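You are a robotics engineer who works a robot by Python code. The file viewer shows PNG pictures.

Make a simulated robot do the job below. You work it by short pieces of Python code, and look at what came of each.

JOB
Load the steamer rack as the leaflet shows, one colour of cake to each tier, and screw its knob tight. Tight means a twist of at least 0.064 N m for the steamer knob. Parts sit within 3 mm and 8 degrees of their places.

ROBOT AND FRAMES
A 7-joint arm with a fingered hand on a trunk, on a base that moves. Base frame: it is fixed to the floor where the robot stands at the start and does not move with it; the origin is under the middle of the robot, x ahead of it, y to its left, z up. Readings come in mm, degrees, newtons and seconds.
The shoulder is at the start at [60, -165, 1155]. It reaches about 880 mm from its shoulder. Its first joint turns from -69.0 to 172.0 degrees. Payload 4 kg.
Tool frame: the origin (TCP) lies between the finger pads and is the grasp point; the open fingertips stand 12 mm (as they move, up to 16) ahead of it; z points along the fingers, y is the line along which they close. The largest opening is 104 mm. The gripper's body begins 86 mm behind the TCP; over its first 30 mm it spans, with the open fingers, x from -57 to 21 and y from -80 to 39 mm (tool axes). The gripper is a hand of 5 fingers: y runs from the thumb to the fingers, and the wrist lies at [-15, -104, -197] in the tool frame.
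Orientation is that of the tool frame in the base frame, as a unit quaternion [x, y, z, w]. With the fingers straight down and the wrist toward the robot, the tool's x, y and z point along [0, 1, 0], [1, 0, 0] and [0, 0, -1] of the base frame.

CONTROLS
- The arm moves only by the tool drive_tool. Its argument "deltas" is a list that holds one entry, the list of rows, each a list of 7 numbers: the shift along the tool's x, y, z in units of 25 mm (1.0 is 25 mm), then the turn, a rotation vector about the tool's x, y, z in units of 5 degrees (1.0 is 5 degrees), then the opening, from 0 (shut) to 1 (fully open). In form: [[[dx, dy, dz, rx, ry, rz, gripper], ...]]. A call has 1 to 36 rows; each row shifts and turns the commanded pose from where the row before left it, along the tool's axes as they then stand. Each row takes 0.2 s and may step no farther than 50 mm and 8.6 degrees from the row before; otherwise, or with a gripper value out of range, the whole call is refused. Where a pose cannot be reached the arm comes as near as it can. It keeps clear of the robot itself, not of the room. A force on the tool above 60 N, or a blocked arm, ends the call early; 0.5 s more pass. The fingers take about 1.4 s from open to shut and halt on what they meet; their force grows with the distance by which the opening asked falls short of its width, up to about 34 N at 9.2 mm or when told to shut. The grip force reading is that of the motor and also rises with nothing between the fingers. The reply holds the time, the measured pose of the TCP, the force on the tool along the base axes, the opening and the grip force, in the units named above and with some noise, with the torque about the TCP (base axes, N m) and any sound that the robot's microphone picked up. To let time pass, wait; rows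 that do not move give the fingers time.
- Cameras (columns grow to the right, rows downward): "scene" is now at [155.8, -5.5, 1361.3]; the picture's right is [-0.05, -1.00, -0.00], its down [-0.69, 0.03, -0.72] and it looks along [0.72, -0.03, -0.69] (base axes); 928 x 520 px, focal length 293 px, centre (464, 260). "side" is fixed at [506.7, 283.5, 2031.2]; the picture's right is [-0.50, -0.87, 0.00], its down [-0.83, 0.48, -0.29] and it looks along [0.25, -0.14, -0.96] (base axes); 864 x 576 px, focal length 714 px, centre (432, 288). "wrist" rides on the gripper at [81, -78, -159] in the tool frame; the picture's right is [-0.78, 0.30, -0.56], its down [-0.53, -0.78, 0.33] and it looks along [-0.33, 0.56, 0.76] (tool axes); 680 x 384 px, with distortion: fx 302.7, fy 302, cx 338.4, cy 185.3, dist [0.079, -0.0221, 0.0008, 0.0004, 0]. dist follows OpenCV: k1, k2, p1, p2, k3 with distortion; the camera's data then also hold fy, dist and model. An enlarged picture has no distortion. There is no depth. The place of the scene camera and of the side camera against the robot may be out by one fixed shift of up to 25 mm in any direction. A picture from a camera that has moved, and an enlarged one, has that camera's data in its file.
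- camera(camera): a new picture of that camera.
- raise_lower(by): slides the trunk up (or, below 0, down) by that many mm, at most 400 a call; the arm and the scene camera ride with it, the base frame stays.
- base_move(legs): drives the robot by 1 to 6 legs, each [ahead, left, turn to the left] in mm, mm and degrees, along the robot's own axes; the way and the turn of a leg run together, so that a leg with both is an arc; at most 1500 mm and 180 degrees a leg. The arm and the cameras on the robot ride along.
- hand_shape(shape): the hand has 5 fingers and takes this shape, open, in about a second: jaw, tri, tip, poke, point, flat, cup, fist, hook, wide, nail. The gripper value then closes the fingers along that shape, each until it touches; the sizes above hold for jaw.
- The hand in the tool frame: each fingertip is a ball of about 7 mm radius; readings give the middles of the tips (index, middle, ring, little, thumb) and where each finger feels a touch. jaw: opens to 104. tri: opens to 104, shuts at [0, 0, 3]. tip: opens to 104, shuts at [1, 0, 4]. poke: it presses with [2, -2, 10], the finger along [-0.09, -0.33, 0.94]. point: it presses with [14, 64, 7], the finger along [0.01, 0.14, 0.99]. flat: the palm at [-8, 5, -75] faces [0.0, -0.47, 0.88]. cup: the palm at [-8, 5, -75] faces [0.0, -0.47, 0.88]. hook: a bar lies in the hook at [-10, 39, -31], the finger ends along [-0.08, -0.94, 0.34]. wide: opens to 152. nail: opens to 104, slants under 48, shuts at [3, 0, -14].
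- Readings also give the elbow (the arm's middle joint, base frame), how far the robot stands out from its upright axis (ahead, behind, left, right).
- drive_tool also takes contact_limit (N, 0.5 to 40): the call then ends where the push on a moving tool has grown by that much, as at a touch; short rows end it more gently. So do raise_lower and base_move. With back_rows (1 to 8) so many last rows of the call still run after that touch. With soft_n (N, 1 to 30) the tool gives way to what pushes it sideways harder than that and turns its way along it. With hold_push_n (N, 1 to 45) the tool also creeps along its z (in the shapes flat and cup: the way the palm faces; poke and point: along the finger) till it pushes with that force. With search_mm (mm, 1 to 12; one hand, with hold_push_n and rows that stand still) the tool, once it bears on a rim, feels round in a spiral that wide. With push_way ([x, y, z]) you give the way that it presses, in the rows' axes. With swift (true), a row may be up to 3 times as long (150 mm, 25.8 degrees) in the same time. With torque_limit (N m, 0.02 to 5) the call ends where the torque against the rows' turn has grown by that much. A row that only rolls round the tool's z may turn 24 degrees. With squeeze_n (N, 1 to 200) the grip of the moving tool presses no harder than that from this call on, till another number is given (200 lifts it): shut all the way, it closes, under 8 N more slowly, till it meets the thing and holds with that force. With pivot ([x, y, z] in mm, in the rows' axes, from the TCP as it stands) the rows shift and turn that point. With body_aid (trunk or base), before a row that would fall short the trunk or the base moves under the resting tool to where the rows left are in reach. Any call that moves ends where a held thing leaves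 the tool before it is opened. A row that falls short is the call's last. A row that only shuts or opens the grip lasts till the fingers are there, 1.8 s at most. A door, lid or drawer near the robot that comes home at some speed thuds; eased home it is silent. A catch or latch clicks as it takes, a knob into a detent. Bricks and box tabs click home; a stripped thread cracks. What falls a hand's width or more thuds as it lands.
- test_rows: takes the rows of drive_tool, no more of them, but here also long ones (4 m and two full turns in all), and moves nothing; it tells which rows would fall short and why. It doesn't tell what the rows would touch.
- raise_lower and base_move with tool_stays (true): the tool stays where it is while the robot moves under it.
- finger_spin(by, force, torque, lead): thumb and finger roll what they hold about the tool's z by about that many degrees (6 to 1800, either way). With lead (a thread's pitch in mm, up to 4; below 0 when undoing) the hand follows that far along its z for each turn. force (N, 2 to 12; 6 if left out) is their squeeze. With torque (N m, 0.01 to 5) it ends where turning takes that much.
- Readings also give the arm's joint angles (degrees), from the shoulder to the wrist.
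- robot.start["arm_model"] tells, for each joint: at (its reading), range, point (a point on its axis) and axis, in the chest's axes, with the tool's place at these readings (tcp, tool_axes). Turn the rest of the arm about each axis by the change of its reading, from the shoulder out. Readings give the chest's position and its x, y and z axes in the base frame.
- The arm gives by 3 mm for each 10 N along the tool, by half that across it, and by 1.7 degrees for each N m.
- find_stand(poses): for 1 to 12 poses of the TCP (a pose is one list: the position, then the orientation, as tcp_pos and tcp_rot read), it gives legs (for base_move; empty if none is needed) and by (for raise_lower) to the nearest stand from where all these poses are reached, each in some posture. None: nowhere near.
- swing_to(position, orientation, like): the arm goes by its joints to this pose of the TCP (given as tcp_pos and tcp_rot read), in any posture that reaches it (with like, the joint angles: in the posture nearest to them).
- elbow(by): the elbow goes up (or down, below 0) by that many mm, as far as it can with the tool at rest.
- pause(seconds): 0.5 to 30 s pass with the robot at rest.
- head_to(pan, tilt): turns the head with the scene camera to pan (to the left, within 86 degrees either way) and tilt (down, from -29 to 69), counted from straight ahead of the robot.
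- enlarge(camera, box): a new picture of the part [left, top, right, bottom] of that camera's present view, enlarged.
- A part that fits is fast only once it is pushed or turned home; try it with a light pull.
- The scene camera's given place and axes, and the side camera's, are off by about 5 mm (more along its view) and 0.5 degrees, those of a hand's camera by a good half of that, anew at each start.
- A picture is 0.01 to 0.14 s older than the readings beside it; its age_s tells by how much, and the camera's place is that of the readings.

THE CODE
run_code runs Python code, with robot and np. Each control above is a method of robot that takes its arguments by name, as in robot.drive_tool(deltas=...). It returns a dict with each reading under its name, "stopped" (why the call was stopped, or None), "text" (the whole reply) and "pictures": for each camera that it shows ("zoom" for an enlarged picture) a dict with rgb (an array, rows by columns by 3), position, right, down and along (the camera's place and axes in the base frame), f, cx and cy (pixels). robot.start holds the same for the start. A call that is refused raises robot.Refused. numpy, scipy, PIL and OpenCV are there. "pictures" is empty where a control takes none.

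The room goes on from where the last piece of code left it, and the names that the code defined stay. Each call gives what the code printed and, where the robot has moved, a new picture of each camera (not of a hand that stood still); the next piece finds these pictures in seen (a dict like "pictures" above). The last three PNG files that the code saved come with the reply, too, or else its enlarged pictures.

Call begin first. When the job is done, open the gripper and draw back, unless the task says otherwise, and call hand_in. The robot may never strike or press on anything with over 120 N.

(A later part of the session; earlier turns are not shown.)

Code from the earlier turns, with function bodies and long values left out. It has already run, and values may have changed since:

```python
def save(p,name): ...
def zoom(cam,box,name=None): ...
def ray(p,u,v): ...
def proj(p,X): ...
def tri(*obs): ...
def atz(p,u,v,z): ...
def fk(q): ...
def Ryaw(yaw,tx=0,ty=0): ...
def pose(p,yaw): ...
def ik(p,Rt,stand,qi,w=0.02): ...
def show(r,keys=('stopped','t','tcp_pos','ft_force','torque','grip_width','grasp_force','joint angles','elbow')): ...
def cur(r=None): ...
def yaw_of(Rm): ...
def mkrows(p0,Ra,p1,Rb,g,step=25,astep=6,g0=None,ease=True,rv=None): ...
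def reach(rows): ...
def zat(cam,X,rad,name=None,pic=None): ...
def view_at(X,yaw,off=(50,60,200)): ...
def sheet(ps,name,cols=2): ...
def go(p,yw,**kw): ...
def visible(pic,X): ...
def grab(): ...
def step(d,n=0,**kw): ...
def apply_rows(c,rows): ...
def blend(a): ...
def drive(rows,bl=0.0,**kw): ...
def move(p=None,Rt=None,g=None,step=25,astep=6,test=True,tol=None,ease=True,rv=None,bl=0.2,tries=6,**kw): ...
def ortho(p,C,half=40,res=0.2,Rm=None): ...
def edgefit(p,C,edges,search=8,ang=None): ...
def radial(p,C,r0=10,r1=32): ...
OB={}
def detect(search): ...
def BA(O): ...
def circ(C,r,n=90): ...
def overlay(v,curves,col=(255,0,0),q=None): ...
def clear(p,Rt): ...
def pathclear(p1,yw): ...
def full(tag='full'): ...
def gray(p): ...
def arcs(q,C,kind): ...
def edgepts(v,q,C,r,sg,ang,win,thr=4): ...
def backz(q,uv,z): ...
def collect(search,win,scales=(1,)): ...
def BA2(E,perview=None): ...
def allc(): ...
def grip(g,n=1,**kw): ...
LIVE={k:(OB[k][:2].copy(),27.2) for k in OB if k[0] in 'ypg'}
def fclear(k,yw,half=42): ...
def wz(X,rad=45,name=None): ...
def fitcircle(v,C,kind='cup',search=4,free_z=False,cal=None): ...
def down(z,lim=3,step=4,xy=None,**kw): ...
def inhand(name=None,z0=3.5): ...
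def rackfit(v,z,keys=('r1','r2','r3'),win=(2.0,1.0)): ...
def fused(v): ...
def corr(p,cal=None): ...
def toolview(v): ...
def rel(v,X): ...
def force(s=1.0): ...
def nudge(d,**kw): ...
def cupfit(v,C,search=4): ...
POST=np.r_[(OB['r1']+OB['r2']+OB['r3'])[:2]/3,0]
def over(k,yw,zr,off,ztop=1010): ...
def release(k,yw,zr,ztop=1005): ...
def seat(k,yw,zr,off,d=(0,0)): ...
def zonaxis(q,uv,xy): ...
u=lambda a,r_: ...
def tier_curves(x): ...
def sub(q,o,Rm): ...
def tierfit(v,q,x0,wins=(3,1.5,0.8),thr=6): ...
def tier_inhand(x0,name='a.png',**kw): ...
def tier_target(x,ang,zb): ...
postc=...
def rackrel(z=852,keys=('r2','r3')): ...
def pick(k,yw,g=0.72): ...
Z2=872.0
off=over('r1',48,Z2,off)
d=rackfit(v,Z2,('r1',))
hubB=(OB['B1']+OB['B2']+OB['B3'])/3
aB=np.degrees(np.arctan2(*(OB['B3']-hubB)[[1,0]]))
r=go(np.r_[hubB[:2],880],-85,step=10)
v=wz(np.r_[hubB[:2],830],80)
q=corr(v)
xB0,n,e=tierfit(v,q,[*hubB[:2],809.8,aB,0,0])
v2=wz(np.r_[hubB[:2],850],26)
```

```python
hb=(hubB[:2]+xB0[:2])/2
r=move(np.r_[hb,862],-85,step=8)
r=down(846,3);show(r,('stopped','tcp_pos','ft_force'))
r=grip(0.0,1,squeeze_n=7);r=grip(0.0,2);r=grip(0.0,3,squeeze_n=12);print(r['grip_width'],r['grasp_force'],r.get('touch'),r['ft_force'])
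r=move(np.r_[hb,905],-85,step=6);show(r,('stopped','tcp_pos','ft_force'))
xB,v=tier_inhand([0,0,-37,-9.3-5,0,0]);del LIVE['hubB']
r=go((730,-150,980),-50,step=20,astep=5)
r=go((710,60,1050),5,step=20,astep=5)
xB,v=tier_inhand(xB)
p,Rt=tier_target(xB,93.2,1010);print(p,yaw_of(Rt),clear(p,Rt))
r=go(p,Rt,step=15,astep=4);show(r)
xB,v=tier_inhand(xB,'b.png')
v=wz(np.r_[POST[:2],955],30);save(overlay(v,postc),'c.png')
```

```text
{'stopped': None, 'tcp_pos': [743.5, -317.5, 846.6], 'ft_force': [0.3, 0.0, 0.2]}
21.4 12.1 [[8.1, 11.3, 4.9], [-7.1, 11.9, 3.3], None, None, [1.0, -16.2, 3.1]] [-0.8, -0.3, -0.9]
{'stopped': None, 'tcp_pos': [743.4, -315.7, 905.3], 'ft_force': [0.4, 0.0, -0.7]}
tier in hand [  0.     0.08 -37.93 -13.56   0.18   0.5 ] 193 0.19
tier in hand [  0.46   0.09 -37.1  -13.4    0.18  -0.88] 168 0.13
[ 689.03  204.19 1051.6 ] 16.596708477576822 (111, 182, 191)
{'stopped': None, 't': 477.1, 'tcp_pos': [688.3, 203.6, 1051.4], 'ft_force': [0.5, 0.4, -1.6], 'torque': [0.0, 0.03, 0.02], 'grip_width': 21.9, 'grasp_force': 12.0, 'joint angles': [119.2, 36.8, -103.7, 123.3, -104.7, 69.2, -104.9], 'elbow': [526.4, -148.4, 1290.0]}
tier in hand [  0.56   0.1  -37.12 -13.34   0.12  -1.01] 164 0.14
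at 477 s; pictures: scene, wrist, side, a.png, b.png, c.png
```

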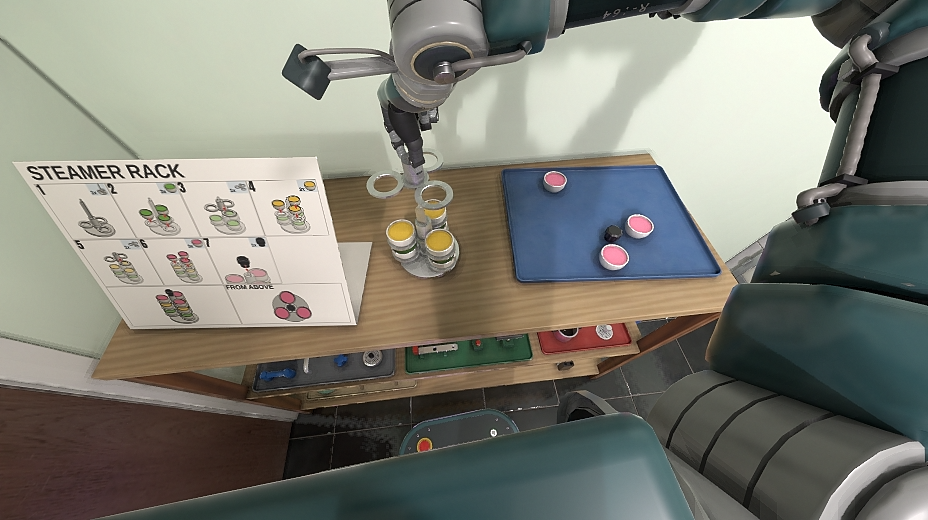

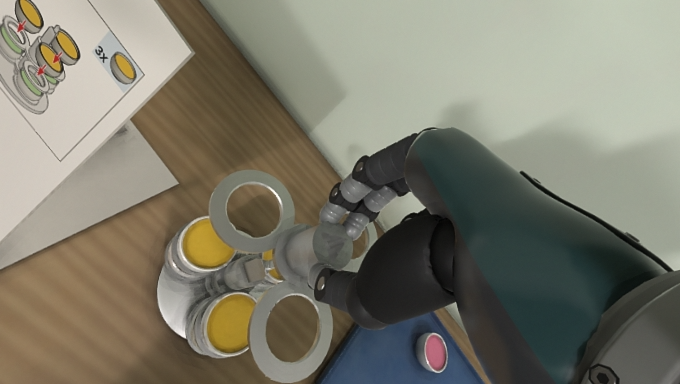

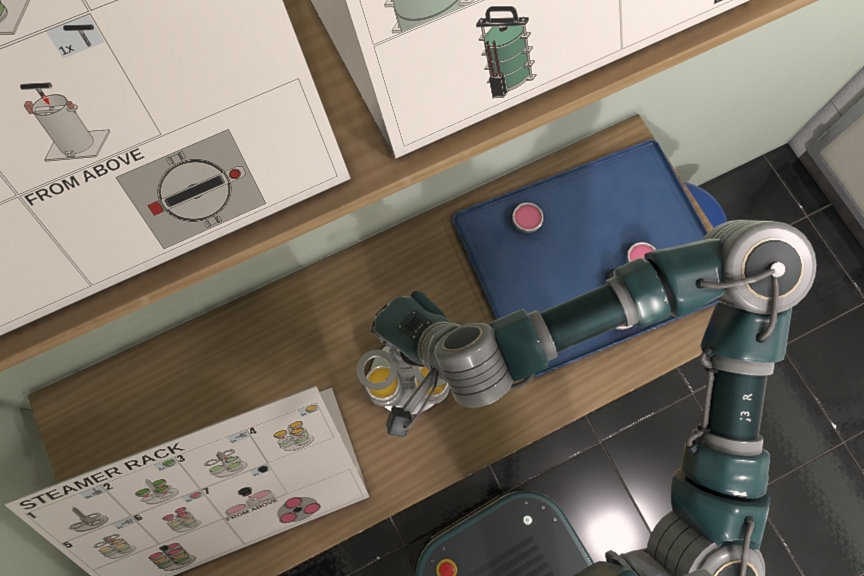

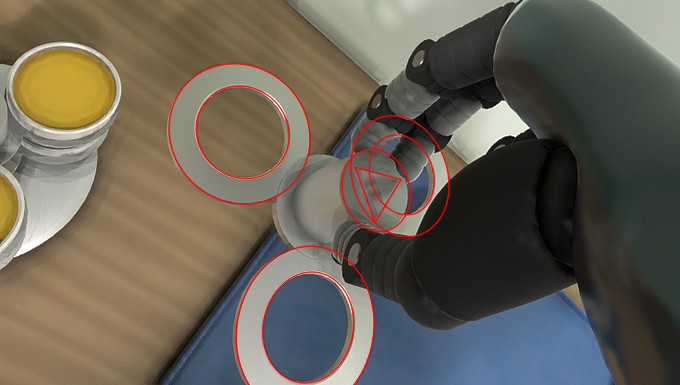

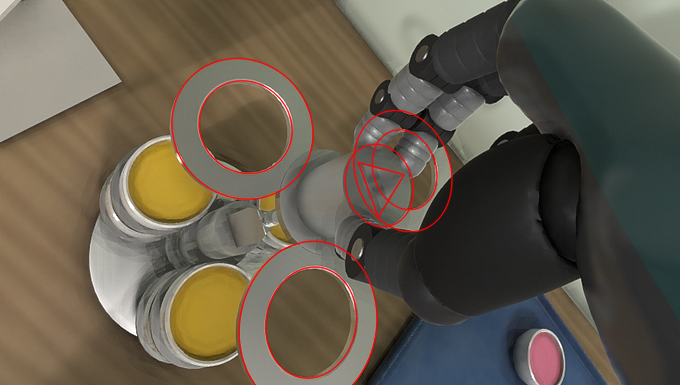

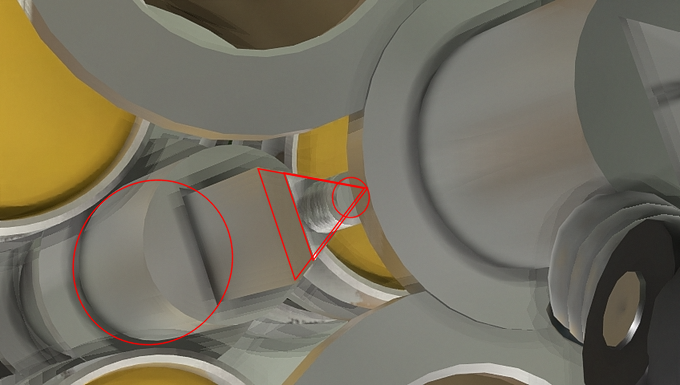

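```python
p,Rt=tier_target(xB,93.2,968);r=move(p,Rt,step=8,contact_limit=3);show(r,('stopped','tcp_pos','ft_force'))
xB,v=tier_inhand(xB,'b.png')
p,Rt=tier_target(xB,93.2,964);r=move(p,Rt,step=8,contact_limit=3)
print(force(0.6))
p,Rt=tier_target(xB,93.2,935);r=move(p,Rt,step=1.5,ease=False,test=False,bl=0,contact_limit=3);show(r,('stopped','tcp_pos','ft_force','torque'));print(p,force(0.6))
if not r['stopped']:
    xB,v=tier_inhand(xB,'a.png')
    p,Rt=tier_target(xB,93.2,904);r=move(p,Rt,step=1.5,ease=False,test=False,bl=0,contact_limit=3.5);show(r,('stopped','tcp_pos','ft_force','torque'));print(p,force(0.6))
xB,v=tier_inhand(xB,'a.png');zat('scene',(689,204,930),70,'c.png');
```

```text
{'stopped': None, 'tcp_pos': [688.6, 203.3, 1007.4], 'ft_force': [-0.4, 0.2, -1.6]}
tier in hand [  0.26   0.21 -37.27 -10.84   0.76  -0.71] 159 0.14
[ 1.1  0.7 -2.6]
{'stopped': None, 'tcp_pos': [689.1, 203.1, 975.5], 'ft_force': [0.8, 0.8, -1.1], 'torque': [0.01, -0.03, -0.01]}
[688.76 204.22 976.77] [ 0.8  0.3 -1.9]
tier in hand [  0.62   0.09 -37.57 -12.85   0.73  -0.35] 163 0.17
STOPPED stopped in row 20: the force on the tool changed by as much as was asked; the commanded pose now lies on the row's line, as far along as the tool got
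{'stopped': "stopped in row 20: the force on the tool changed by as much as was asked; the commanded pose now lies on the row's line, as far along as the tool got", 'tcp_pos': [689.0, 203.9, 952.2], 'ft_force': [0.0, 0.1, -0.6], 'torque': [-0.01, 0.01, 0.01]}
[688.82 203.61 946.07] [ 0.7  0.  -0.4]
tier in hand [  0.35   0.61 -37.18 -10.86   0.73  -0.66] 183 0.14
at 491 s; pictures: scene, wrist, side, b.png, a.png, c.png
```

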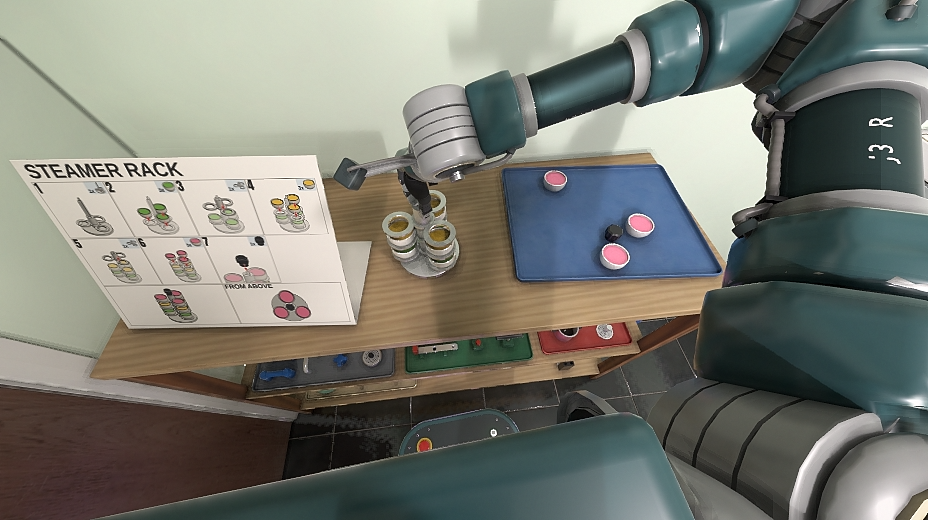

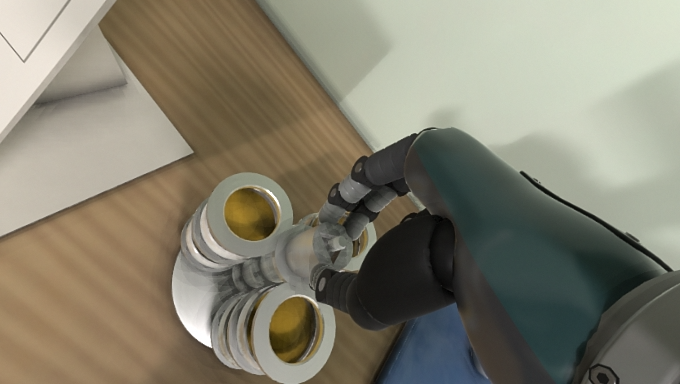

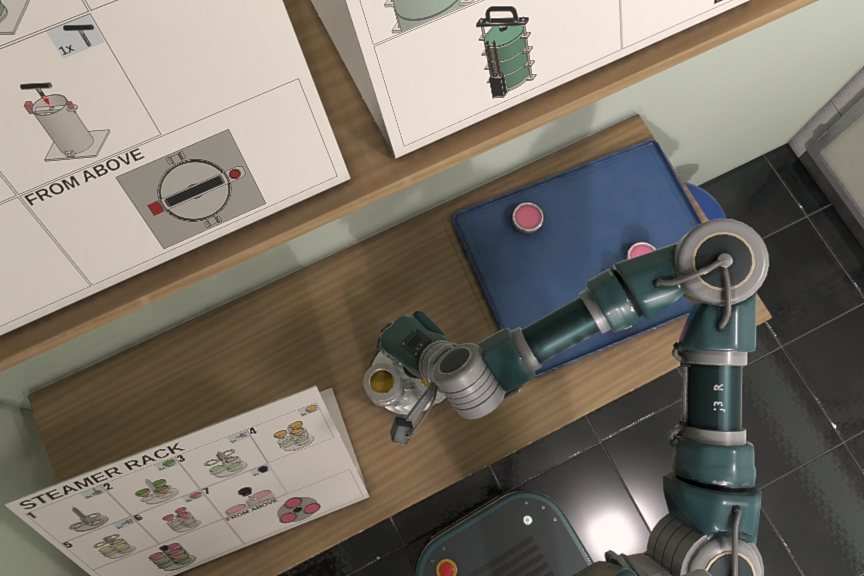

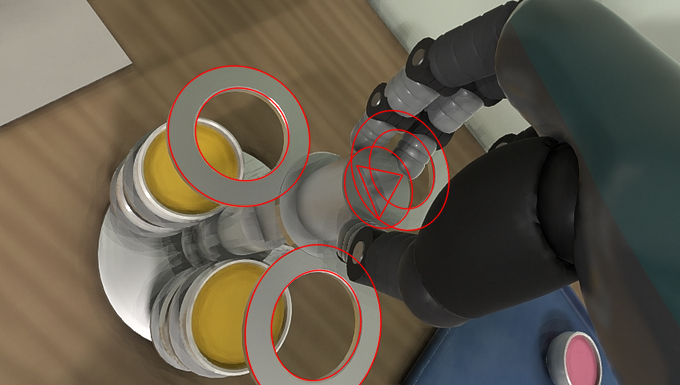

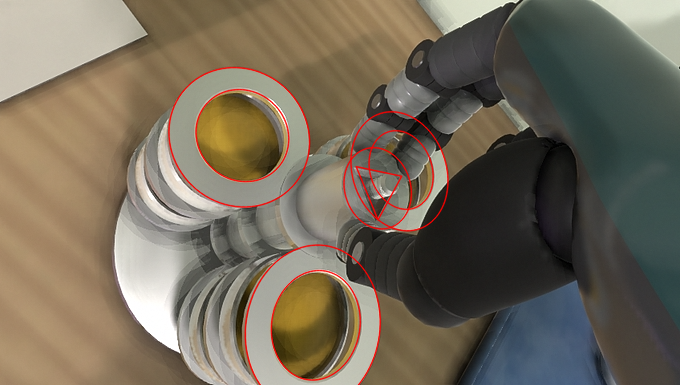

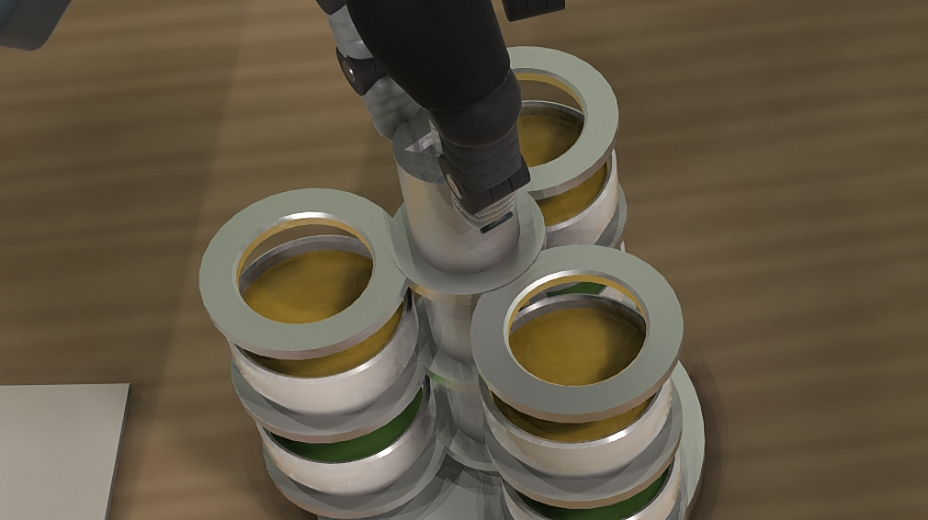

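```python
r=grip(0.3,2,squeeze_n=6);r=grip(0.55,3);show(r,('stopped','ft_force','grip_width'))
r=move(np.r_[POST[:2],1010],16,step=8,contact_limit=3);show(r,('stopped','tcp_pos'))
r=go((690,140,1020),5)
v=wz(np.r_[POST[:2],915],90);q=corr(v)
x,n,e=tierfit(v,q,[*POST[:2],915,93.2,0,0]);print(x,n,e);save(overlay(v,tier_curves(x),q=q),'a.png')
v=wz(np.r_[POST[:2],955],22,'b.png')
for k in ('p1','p2','p3'):
    print(k,[(yw,fclear(k,yw),clear(OB[k],yw)[1]) for yw in range(-120,16,10)])
```

```text
{'stopped': None, 'ft_force': [0.1, 0.1, -0.4], 'grip_width': 55.3}
{'stopped': None, 'tcp_pos': [691.0, 203.2, 1008.4]}
[689.83 203.26 912.99  94.27   0.21  -0.51] 255 0.18
p1 [(-120, 123, -34), (-110, 128, -26), (-100, 134, -16), (-90, 140, -2), (-80, 148, 13), (-70, 155, 31), (-60, 161, 49), (-50, 153, 53), (-40, 146, 45), (-30, 139, 37), (-20, 133, 31), (-10, 128, 26), (0, 123, 23), (10, 121, 22)]
p2 [(-120, 49, 196), (-110, 42, 203), (-100, 35, 214), (-90, 28, 227), (-80, 20, 243), (-70, 13, 260), (-60, 6, 279), (-50, 1, 282), (-40, -3, 274), (-30, -2, 267), (-20, -2, 260), (-10, -3, 255), (0, 0, 252), (10, 5, 251)]
p3 [(-120, 13, 125), (-110, 6, 132), (-100, 0, 143), (-90, -3, 156), (-80, -3, 171), (-70, 0, 189), (-60, 6, 207), (-50, 12, 211), (-40, 19, 203), (-30, 27, 195), (-20, 34, 189), (-10, 41, 184), (0, 47, 181), (10, 40, 180)]
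at 498 s; pictures: scene, wrist, side, a.png, b.png
```

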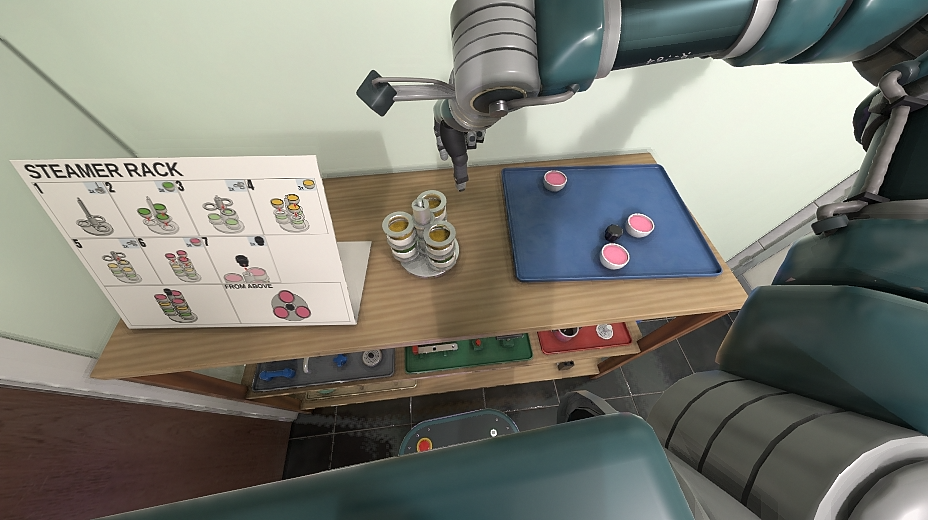

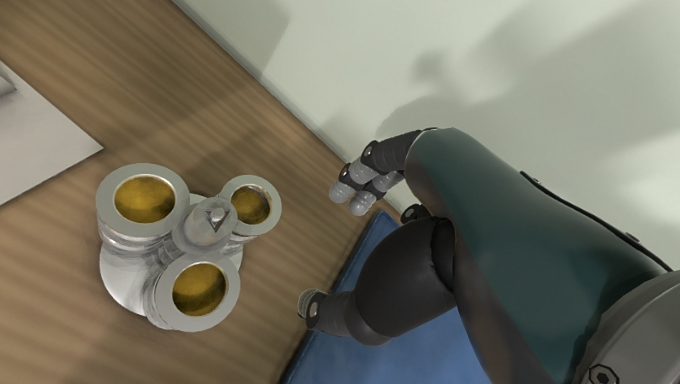

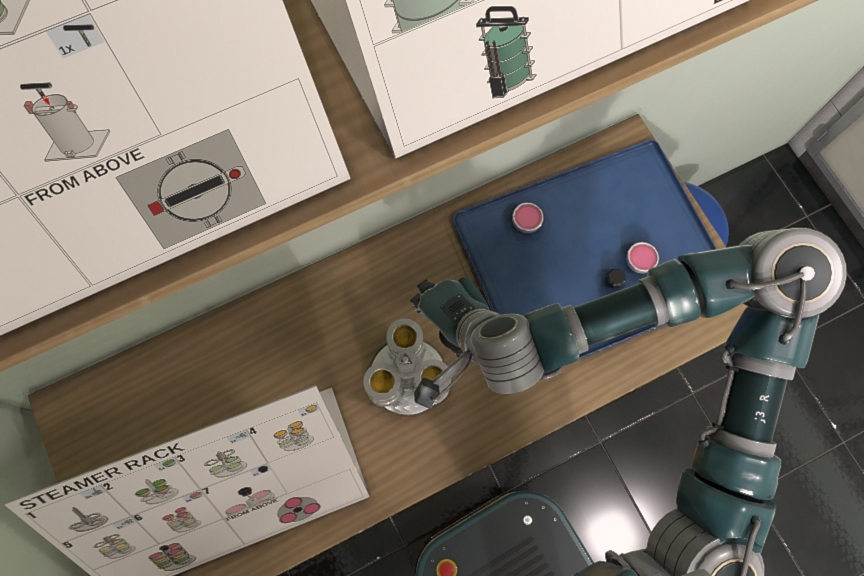

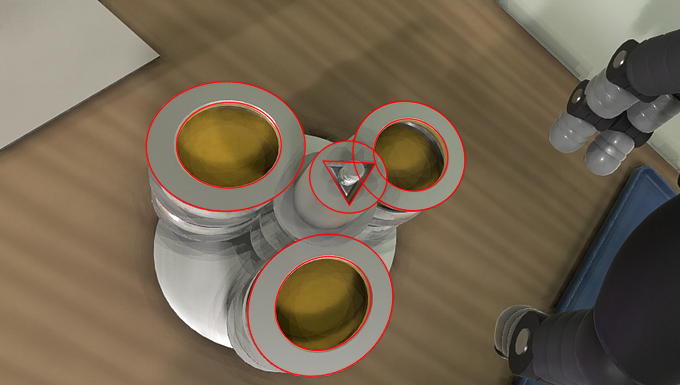

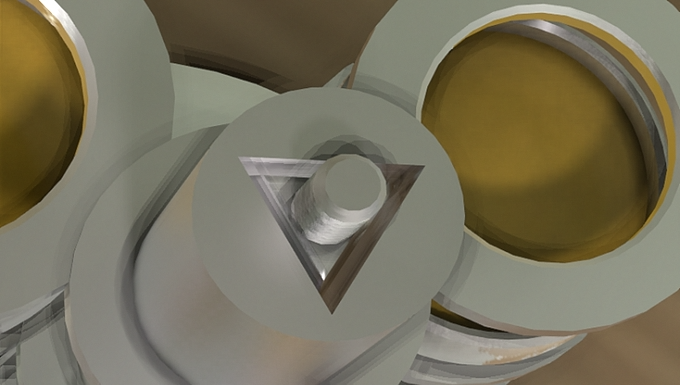

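```python
Z3=914.0
r=go((680,20,1010),-20)
r=go((670,-220,950),-38)
off=pick('p3',-38)
r=go((660,-150,970),-45,step=20)
r=go((650,40,1015),-45,step=20)
off=over('r3',-45,Z3,off,1015)
v=wz((690,204,Z3),85);d=rackfit(v,Z3);print(d)
assert np.linalg.norm(d[0])<3
seat('r3',-45,Z3,off,d[0]/2);release('r3',-45,Z3,1015)
```

```text
p3 seen (array([ 662.54, -259.09,  834.4 ,    0.01,   -0.27]), 3.85, 76, 0.02) planned [ 662.34 -258.32  834.64] w 73.8
{'tcp_pos': [663.6, -259.5, 831.2], 'ft_force': [0.8, 0.1, -0.5]}
47.2 5.5 [[7.0, 23.5, 3.7], [-8.8, 24.0, 4.1], None, None, [-0.6, -29.5, 1.8]]
in hand [-1.03 -1.22 -3.46] tilt [ 1.12 -1.14] score 2.3 63 0.03
in hand [-0.53 -0.75 -2.66] tilt [ 0.19 -1.11] score 1.61 57 0.03
{'stopped': None, 'tcp_pos': [650.5, 178.1, 980.0], 'ft_force': [0.1, 0.0, -0.2], 'joint angles': [116.7, 19.4, -111.7, 122.5, -96.8, 96.6, -36.2], 'elbow': [570.3, -53.8, 1296.2]}
(array([-0.47, -1.6 ]), 187, 0.41)
in hand [-1.15 -0.79 -2.78] tilt [-0.39 -1.27] score 1.47 58 0.03
STOPPED stopped in row 10: the force on the tool changed by as much as was asked; the commanded pose now lies on the row's line, as far along as the tool got
zt 933.1 at [652.1 177.3 933.3] [-1.   0.2 -0.2]
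{'stopped': None, 'ft_force': [0.0, 0.2, -0.1], 'grip_width': 74.3}
seated (array([650.19, 177.88, 935.5 ,  -0.12,  -0.2 ]), 3.0, 77, 0.02) vs [650.67 178.82] 935.8
at 537 s; pictures: scene, wrist, side, a.png
```

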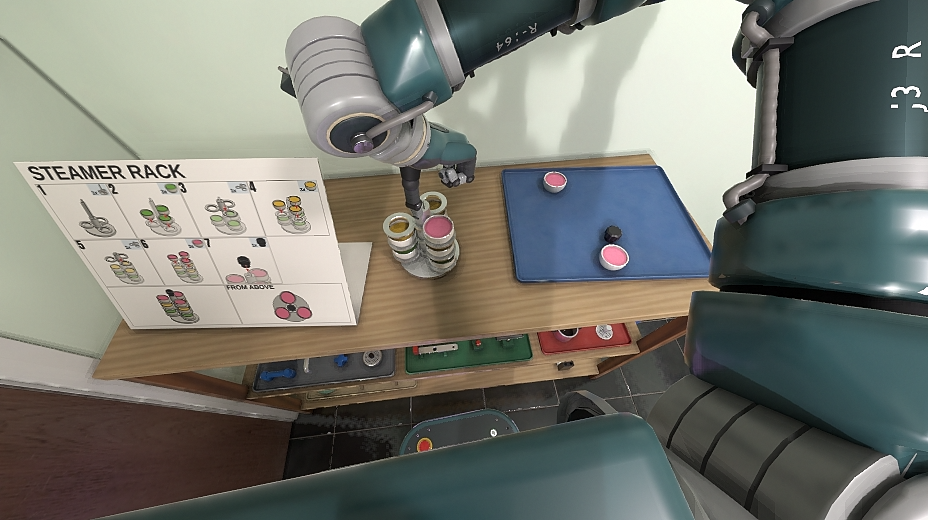

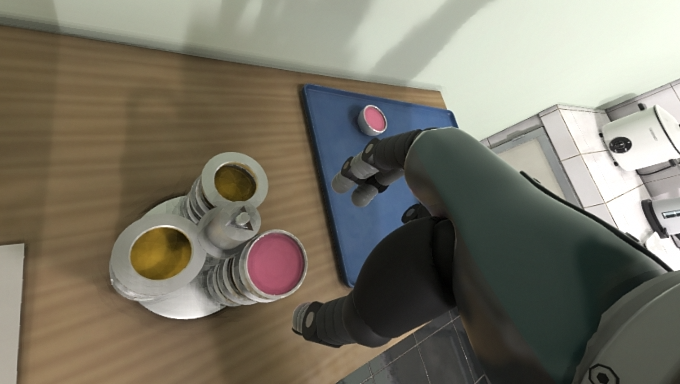

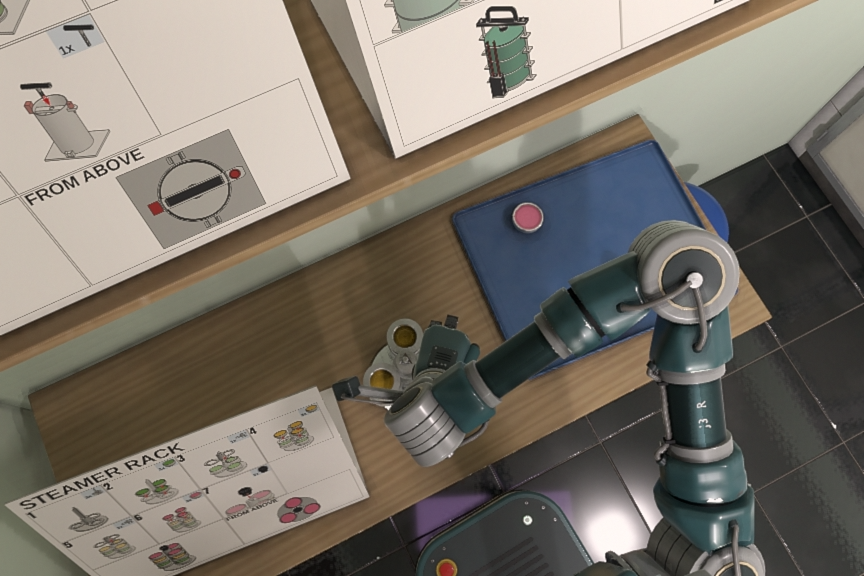

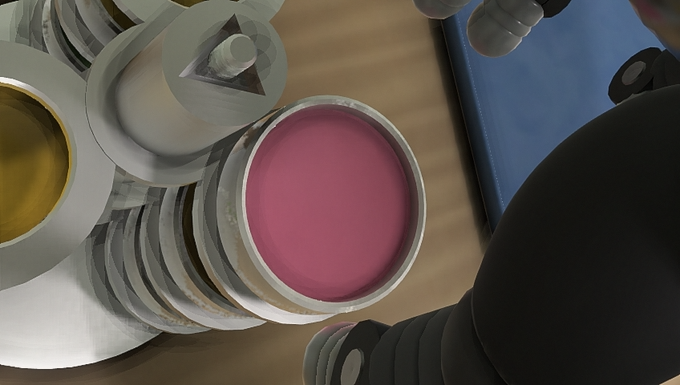

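```python
r=go((650,40,1015),-50)
r=go((610,-140,950),-90)
off=pick('p2',-90)
r=go((630,-120,970),-125,step=20,astep=5)
r=go((660,0,1015),-185,step=20,astep=5)
off=over('r2',-185,Z3,off,1015)
v=wz((690,204,Z3),85);d=rackfit(v,Z3,('r1','r2'));print(d)
assert np.linalg.norm(d[0])<3
seat('r2',-185,Z3,off,d[0]/2);release('r2',-185,Z3,1015)
```

```text
p2 seen (array([ 595.25, -168.8 ,  834.88,   -0.16,   -0.17]), 4.08, 75, 0.01) planned [ 596.52 -168.22  834.64] w 76.5
{'tcp_pos': [597.8, -169.3, 830.7], 'ft_force': [-0.3, -0.2, 0.4]}
46.0 5.7 [[7.5, 22.3, 3.3], [-6.4, 23.4, 3.4], None, None, [-0.2, -29.9, 3.2]]
in hand [-2.74 -2.27 -1.97] tilt [-1.02 -0.11] score 1.63 66 0.15
in hand [-1.07 -2.79 -3.38] tilt [ 1.49 -2.33] score 1.81 63 0.2
{'stopped': None, 'tcp_pos': [684.6, 252.5, 977.9], 'ft_force': [0.3, -0.6, -0.6], 'joint angles': [106.6, 9.1, -113.4, 72.8, -35.5, 94.3, 59.9], 'elbow': [601.7, 6.2, 1247.0]}
(array([-0.85,  0.42]), 120, 0.22)
in hand [-2.25 -2.58 -2.84] tilt [ 0.74 -1.59] score 1.82 66 0.17
STOPPED stopped in row 10: the force on the tool changed by as much as was asked; the commanded pose now lies on the row's line, as far along as the tool got
zt 932.7 at [682.5 250.4 932. ] [-0.6  0.4  0.8]
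{'stopped': None, 'ft_force': [-0.3, 1.0, 0.1], 'grip_width': 74.0}
seated (array([685.56, 251.24, 933.41,   1.73,   0.22]), 2.82, 76, 0.11) vs [686.52 250.01] 935.8
at 578 s; pictures: scene, wrist, side, a.png
```

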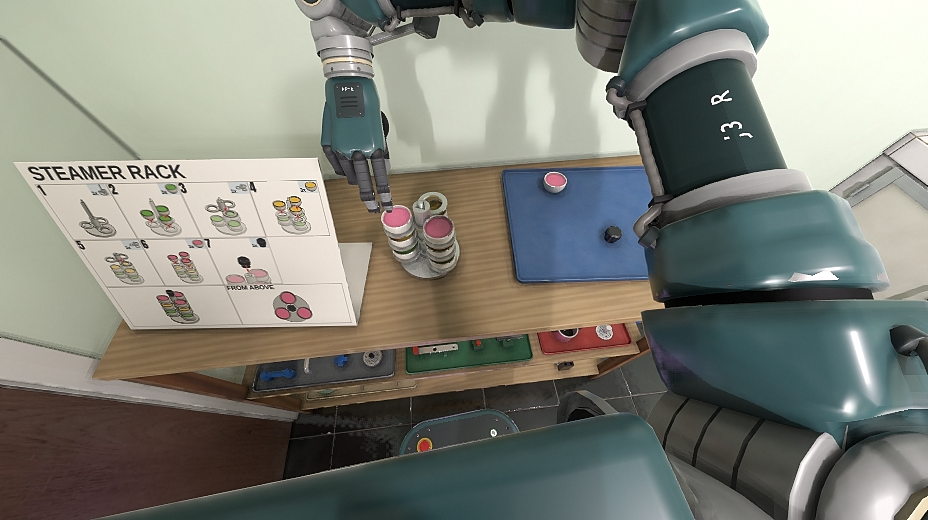

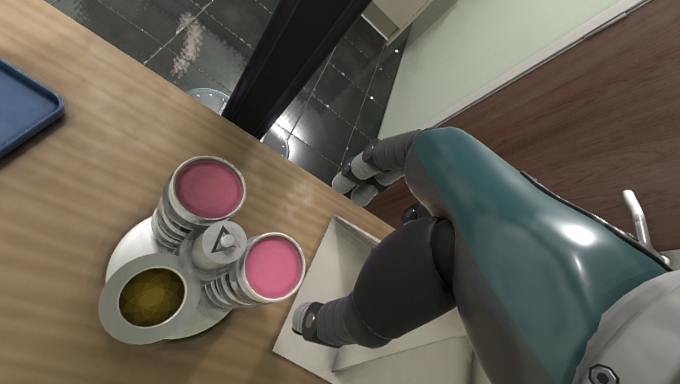

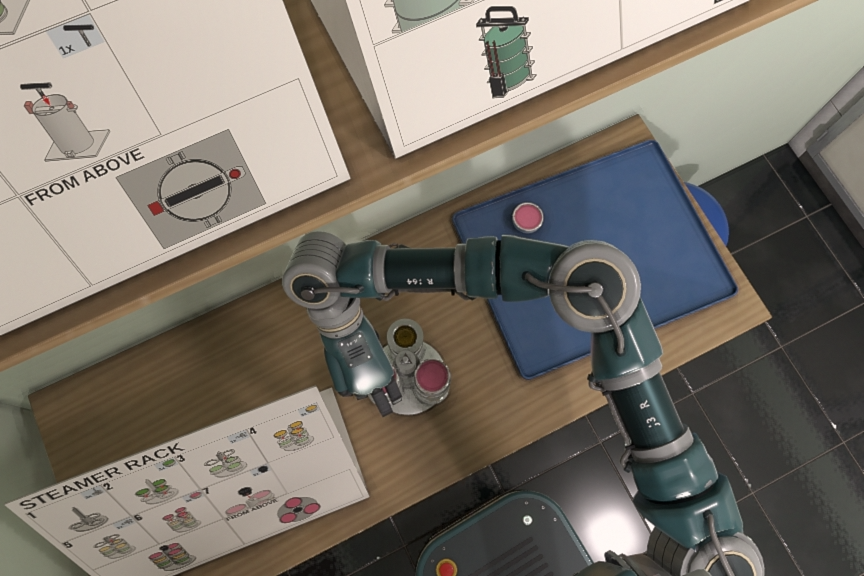

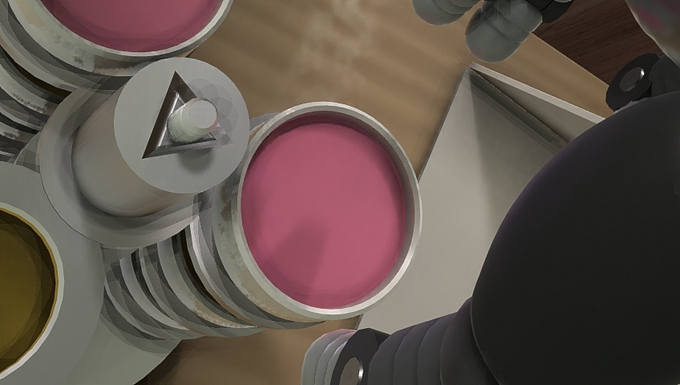

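```python
r=go((660,20,1015),-185)
r=go((700,-60,1000),-100)
r=go((770,-110,960),-48)
off=pick('p1',-48)
r=go((780,-40,980),-22,step=20,astep=5)
r=go((740,80,1015),15,step=20,astep=5)
off=over('r1',48,Z3,off,1015)
v=wz((690,204,Z3),85);d=rackfit(v,Z3,('r1',));print(d)
assert np.linalg.norm(d[0])<3
seat('r1',48,Z3,off,d[0]/3);release('r1',48,Z3,1015)
r=go((700,130,1020),10)
v=wz(np.r_[POST[:2],936],85,'b.png')
for k in ('r1','r2','r3'): print(k,cupfit(v,np.r_[OB[k][:2],935.8]),OB[k][:2])
r=go((700,20,1010),-20)
r=go((680,-150,950),-60)
zat('scene',(689,204,900),100,'c.png');
```

```text
p1 seen (array([ 828.38, -123.25,  834.59,    0.  ,   -0.2 ]), 3.81, 78, 0.01) planned [ 828.72 -122.92  834.64] w 76.3
{'tcp_pos': [829.5, -123.5, 833.4], 'ft_force': [0.7, -1.0, -0.2]}
46.7 6.0 [[8.0, 23.3, 4.1], [-8.1, 22.6, 3.8], None, None, [-0.3, -29.8, 2.7]]
in hand [-0.56 -2.2  -1.68] tilt [-0.89  0.38] score 1.48 47 0.05
in hand [ 0.95 -4.64 -3.98] tilt [-2.27 -1.42] score 1.21 56 0.13
{'stopped': None, 'tcp_pos': [736.9, 185.3, 978.4], 'ft_force': [-0.2, 0.0, -0.4], 'joint angles': [109.5, 43.1, -110.4, 111.9, -94.6, 43.8, -154.7], 'elbow': [523.9, -175.6, 1233.6]}
(array([ 0.63, -0.6 ]), 54, 0.18)
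in hand [ 1.16 -4.99 -4.68] tilt [-2.75 -1.83] score 1.06 56 0.16
STOPPED stopped in row 9: the force on the tool changed by as much as was asked; the commanded pose now lies on the row's line, as far along as the tool got
zt 931.5 at [733.9 186.  934.8] [-0.9  0.3  1.1]
   [733.6 185.7 934.9] [-0.6  0.5  2.9]
{'stopped': None, 'ft_force': [-0.2, 0.2, 0.0], 'grip_width': 72.6}
seated (array([732.05, 183.2 , 936.07,   0.3 ,  -0.23]), 3.51, 78, 0.03) vs [730.07 183.44] 935.8
r1 (array([732.01, 183.89, 936.13,   0.04,  -0.22]), 3.12, 78, 0.05) [730.07 183.44]
r2 (array([687.25, 250.26, 936.14,   0.01,  -0.04]), 3.42, 78, 0.07) [686.52 250.01]
r3 (array([651.65, 179.22, 934.41,   2.52,   6.19]), 3.22, 75, 0.12) [650.67 178.82]
at 629 s; pictures: scene, wrist, side, a.png, b.png, c.png
```

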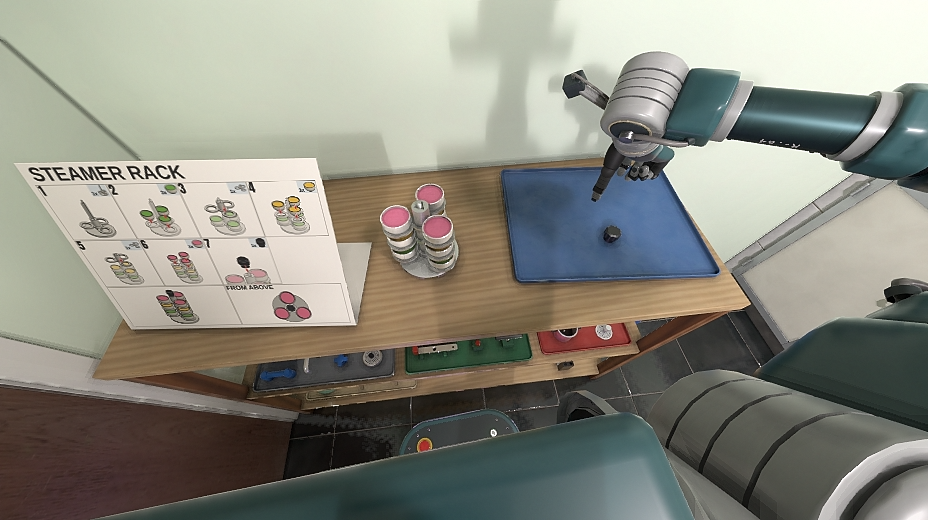

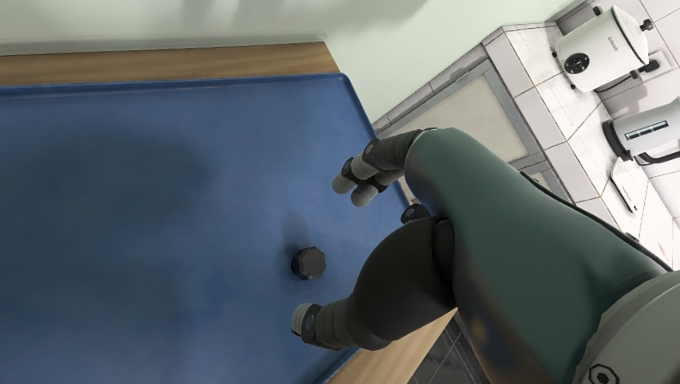

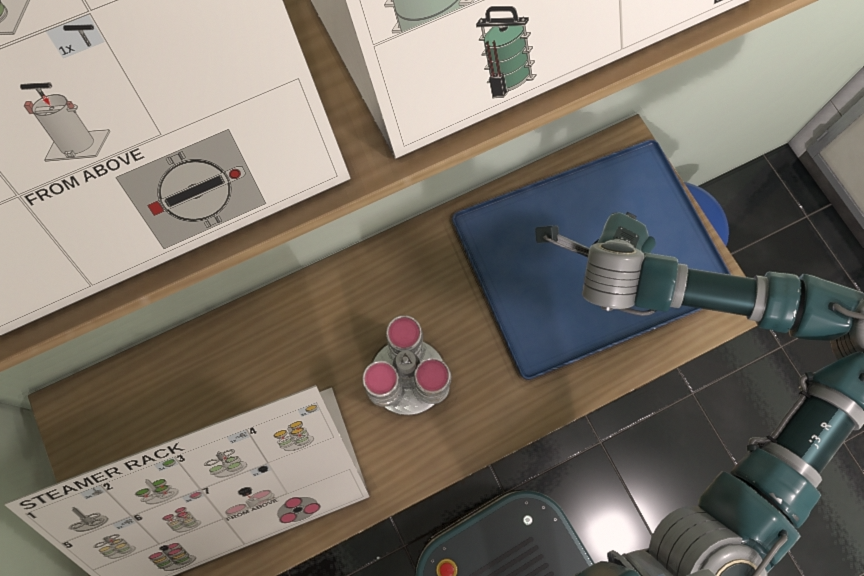

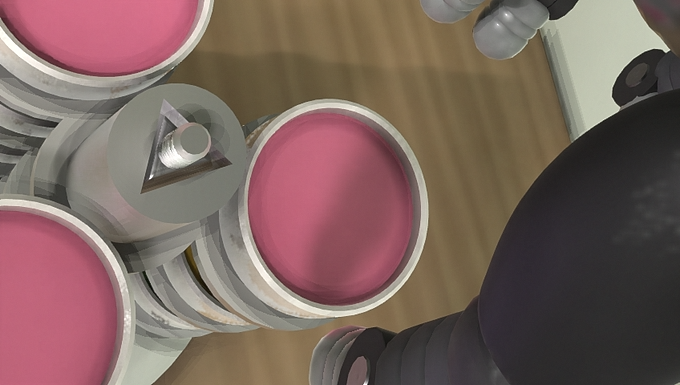

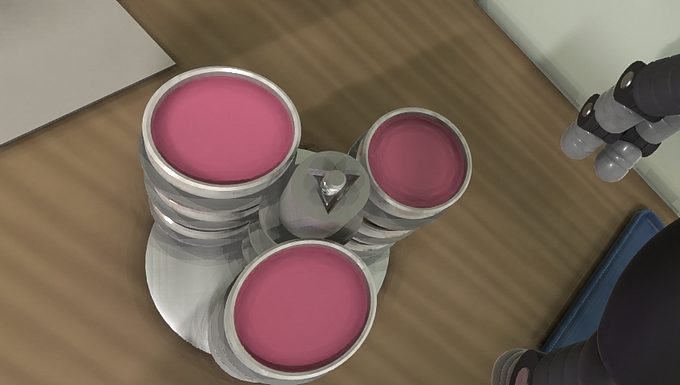

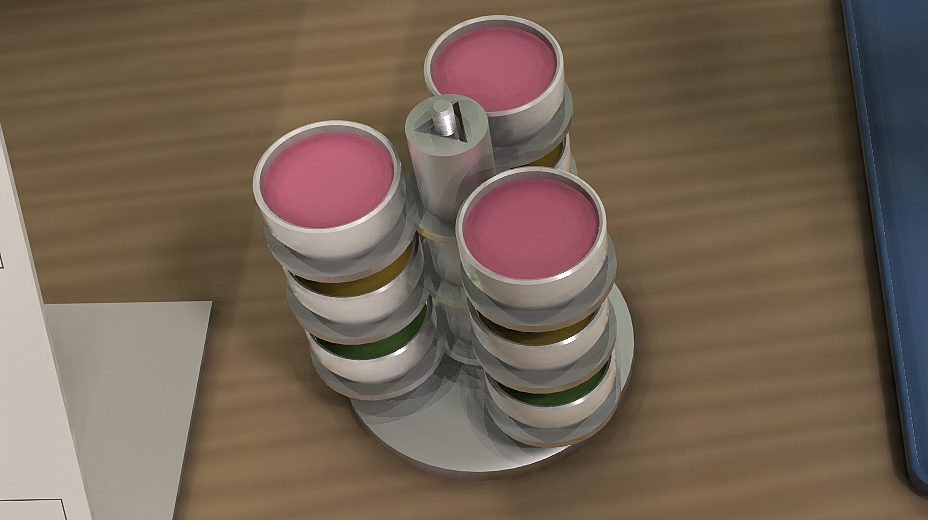

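```python
def bright(p,g=0.5):
    im=p['rgb'] if isinstance(p,dict) else p
    return (255*(im/255.)**g).astype(np.uint8)
KN=np.array([656,-195,830.])
k1=zat('scene',KN-[0,0,8],32)
k2=wz(KN-[0,0,8],32)
r=go((640,-250,880),-45)
k3=wz(KN-[0,0,8],32)
r=go((590,-120,870),-75)
k4=wz(KN-[0,0,8],32)
save(bright(k1),'a.png');sheet([bright(k) for k in (k2,k3,k4)],'b.png')
```

```text
at 633 s; pictures: scene, wrist, side, a.png, b.png
```

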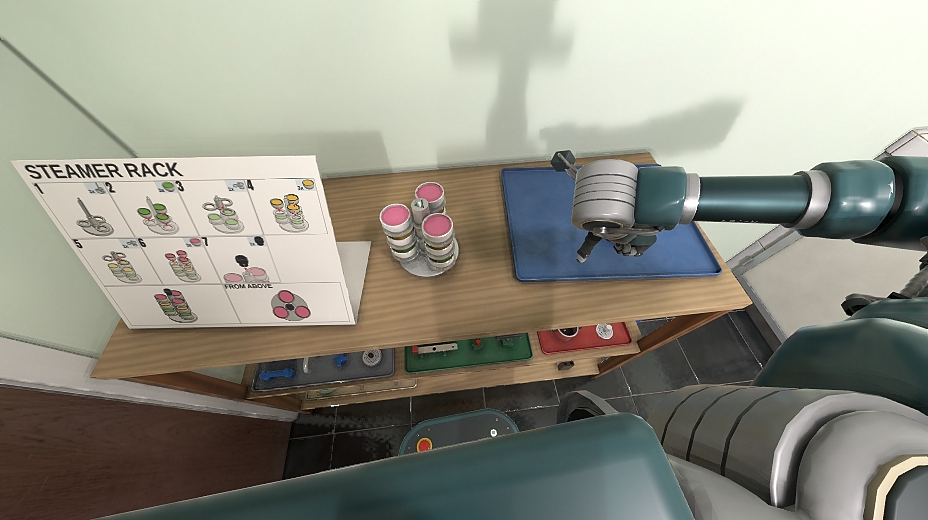

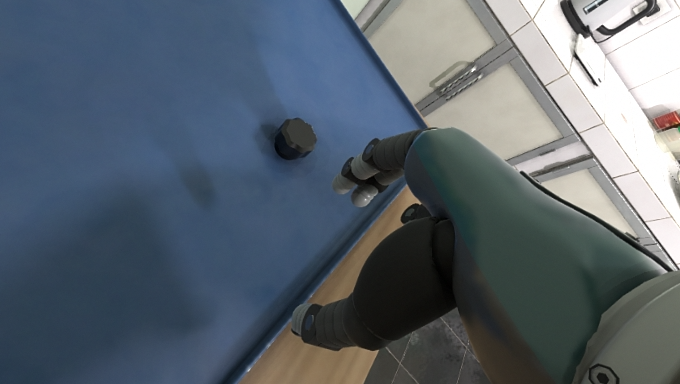

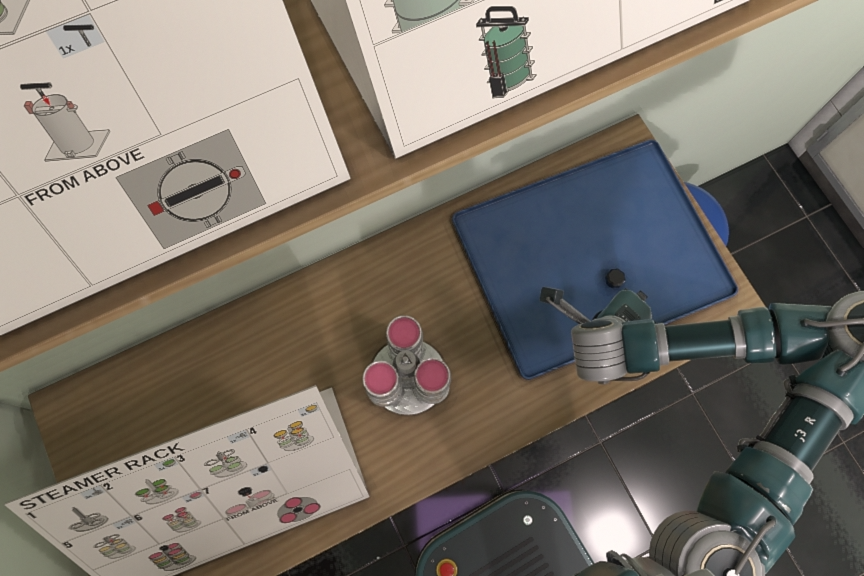

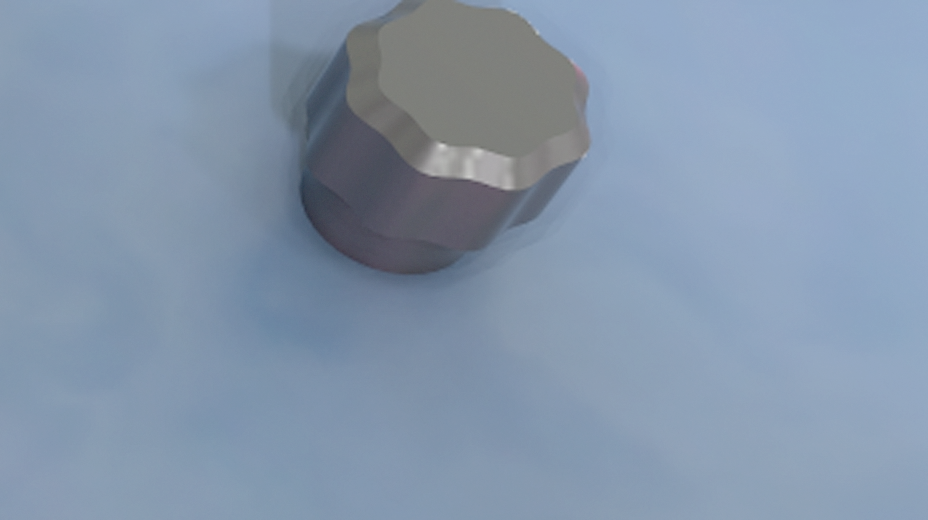

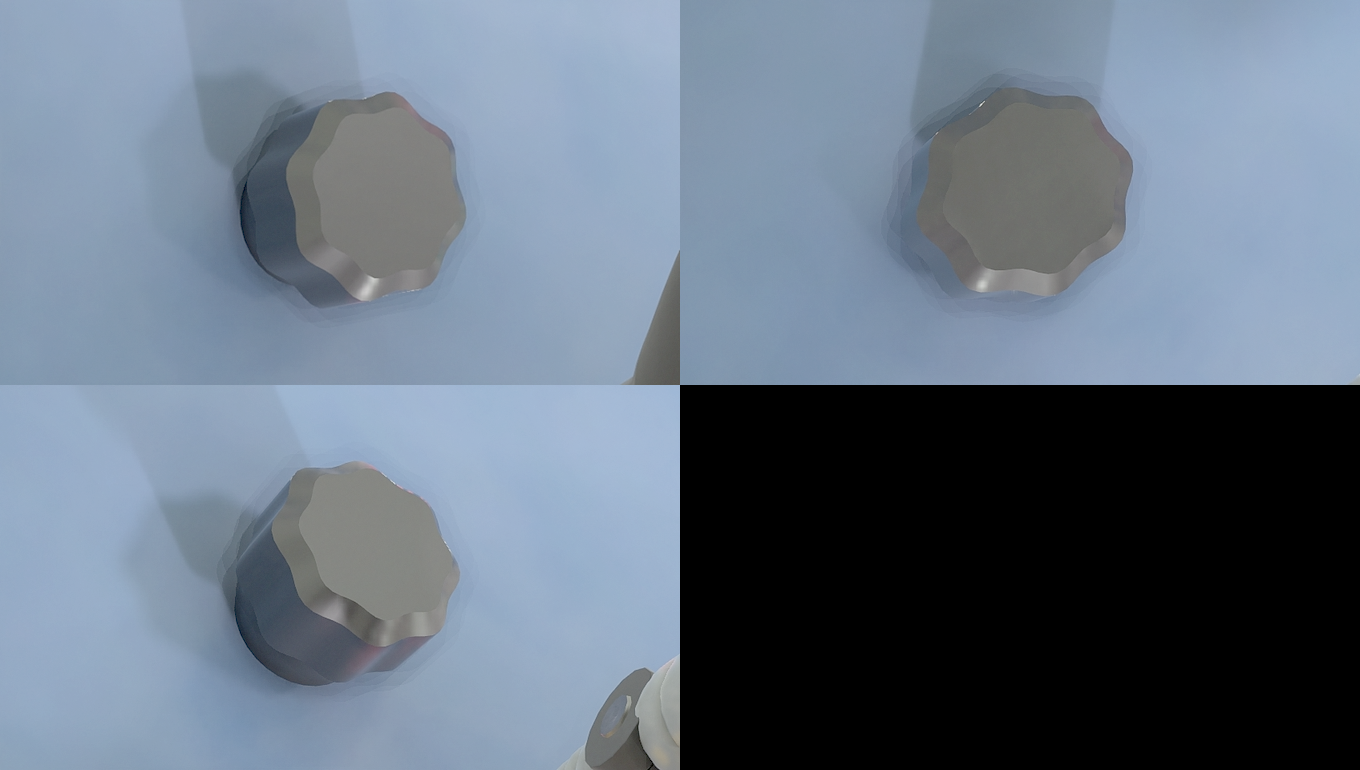

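```python
Xk,e=tri((corr(k2),386,191),(corr(k3),351,188),(corr(k4),375,160));print(Xk,e)
o=ortho(corr(k3),Xk,22,0.1);save(bright(o),'a.png')
q=corr(k3)
for zz,P in ((Xk[2]-2.5,[(327,87),(409,97),(453,159),(440,241),(377,296),(292,290),(238,223),(255,139)]),):
    T3=backz(q,np.array(P,float),zz);c=T3.mean(0);print(c,[(round(np.linalg.norm(t-c),1),round(np.degrees(np.arctan2(*(t-c)[[1,0]]))%45,1)) for t in T3])
def lobes(c,r0,a,ph,z):
    th=np.linspace(0,2*np.pi,161);rr=r0+a*np.cos(8*(th-np.radians(ph)));return np.c_[c[0]+rr*np.cos(th),c[1]+rr*np.sin(th),z+0*th]
ph=np.median([np.degrees(np.arctan2(*(t-c)[[1,0]]))%45 for t in T3])
cv=[lobes(Xk,13.3,0.6,ph,Xk[2]),lobes(Xk,16,0.75,ph,Xk[2]-2.5),lobes(Xk,16,0.75,ph,Xk[2]-17),circ(np.r_[Xk[:2],805],13)]
sheet([overlay(dict(k,rgb=bright(k)),cv) for k in (k2,k3,k4)],'b.png')
```

```text
[ 655.41 -196.69  834.45] [0.4, 0.3, 0.7]
[ 655.56 -197.28  831.95] [(np.float64(16.9), np.float64(42.7)), (np.float64(17.3), np.float64(42.8)), (np.float64(16.8), np.float64(44.2)), (np.float64(16.4), np.float64(41.8)), (np.float64(16.9), np.float64(42.7)), (np.float64(16.8), np.float64(43.9)), (np.float64(16.8), np.float64(43.6)), (np.float64(16.6), np.float64(44.0))]
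at 633 s; pictures: a.png, b.png
```

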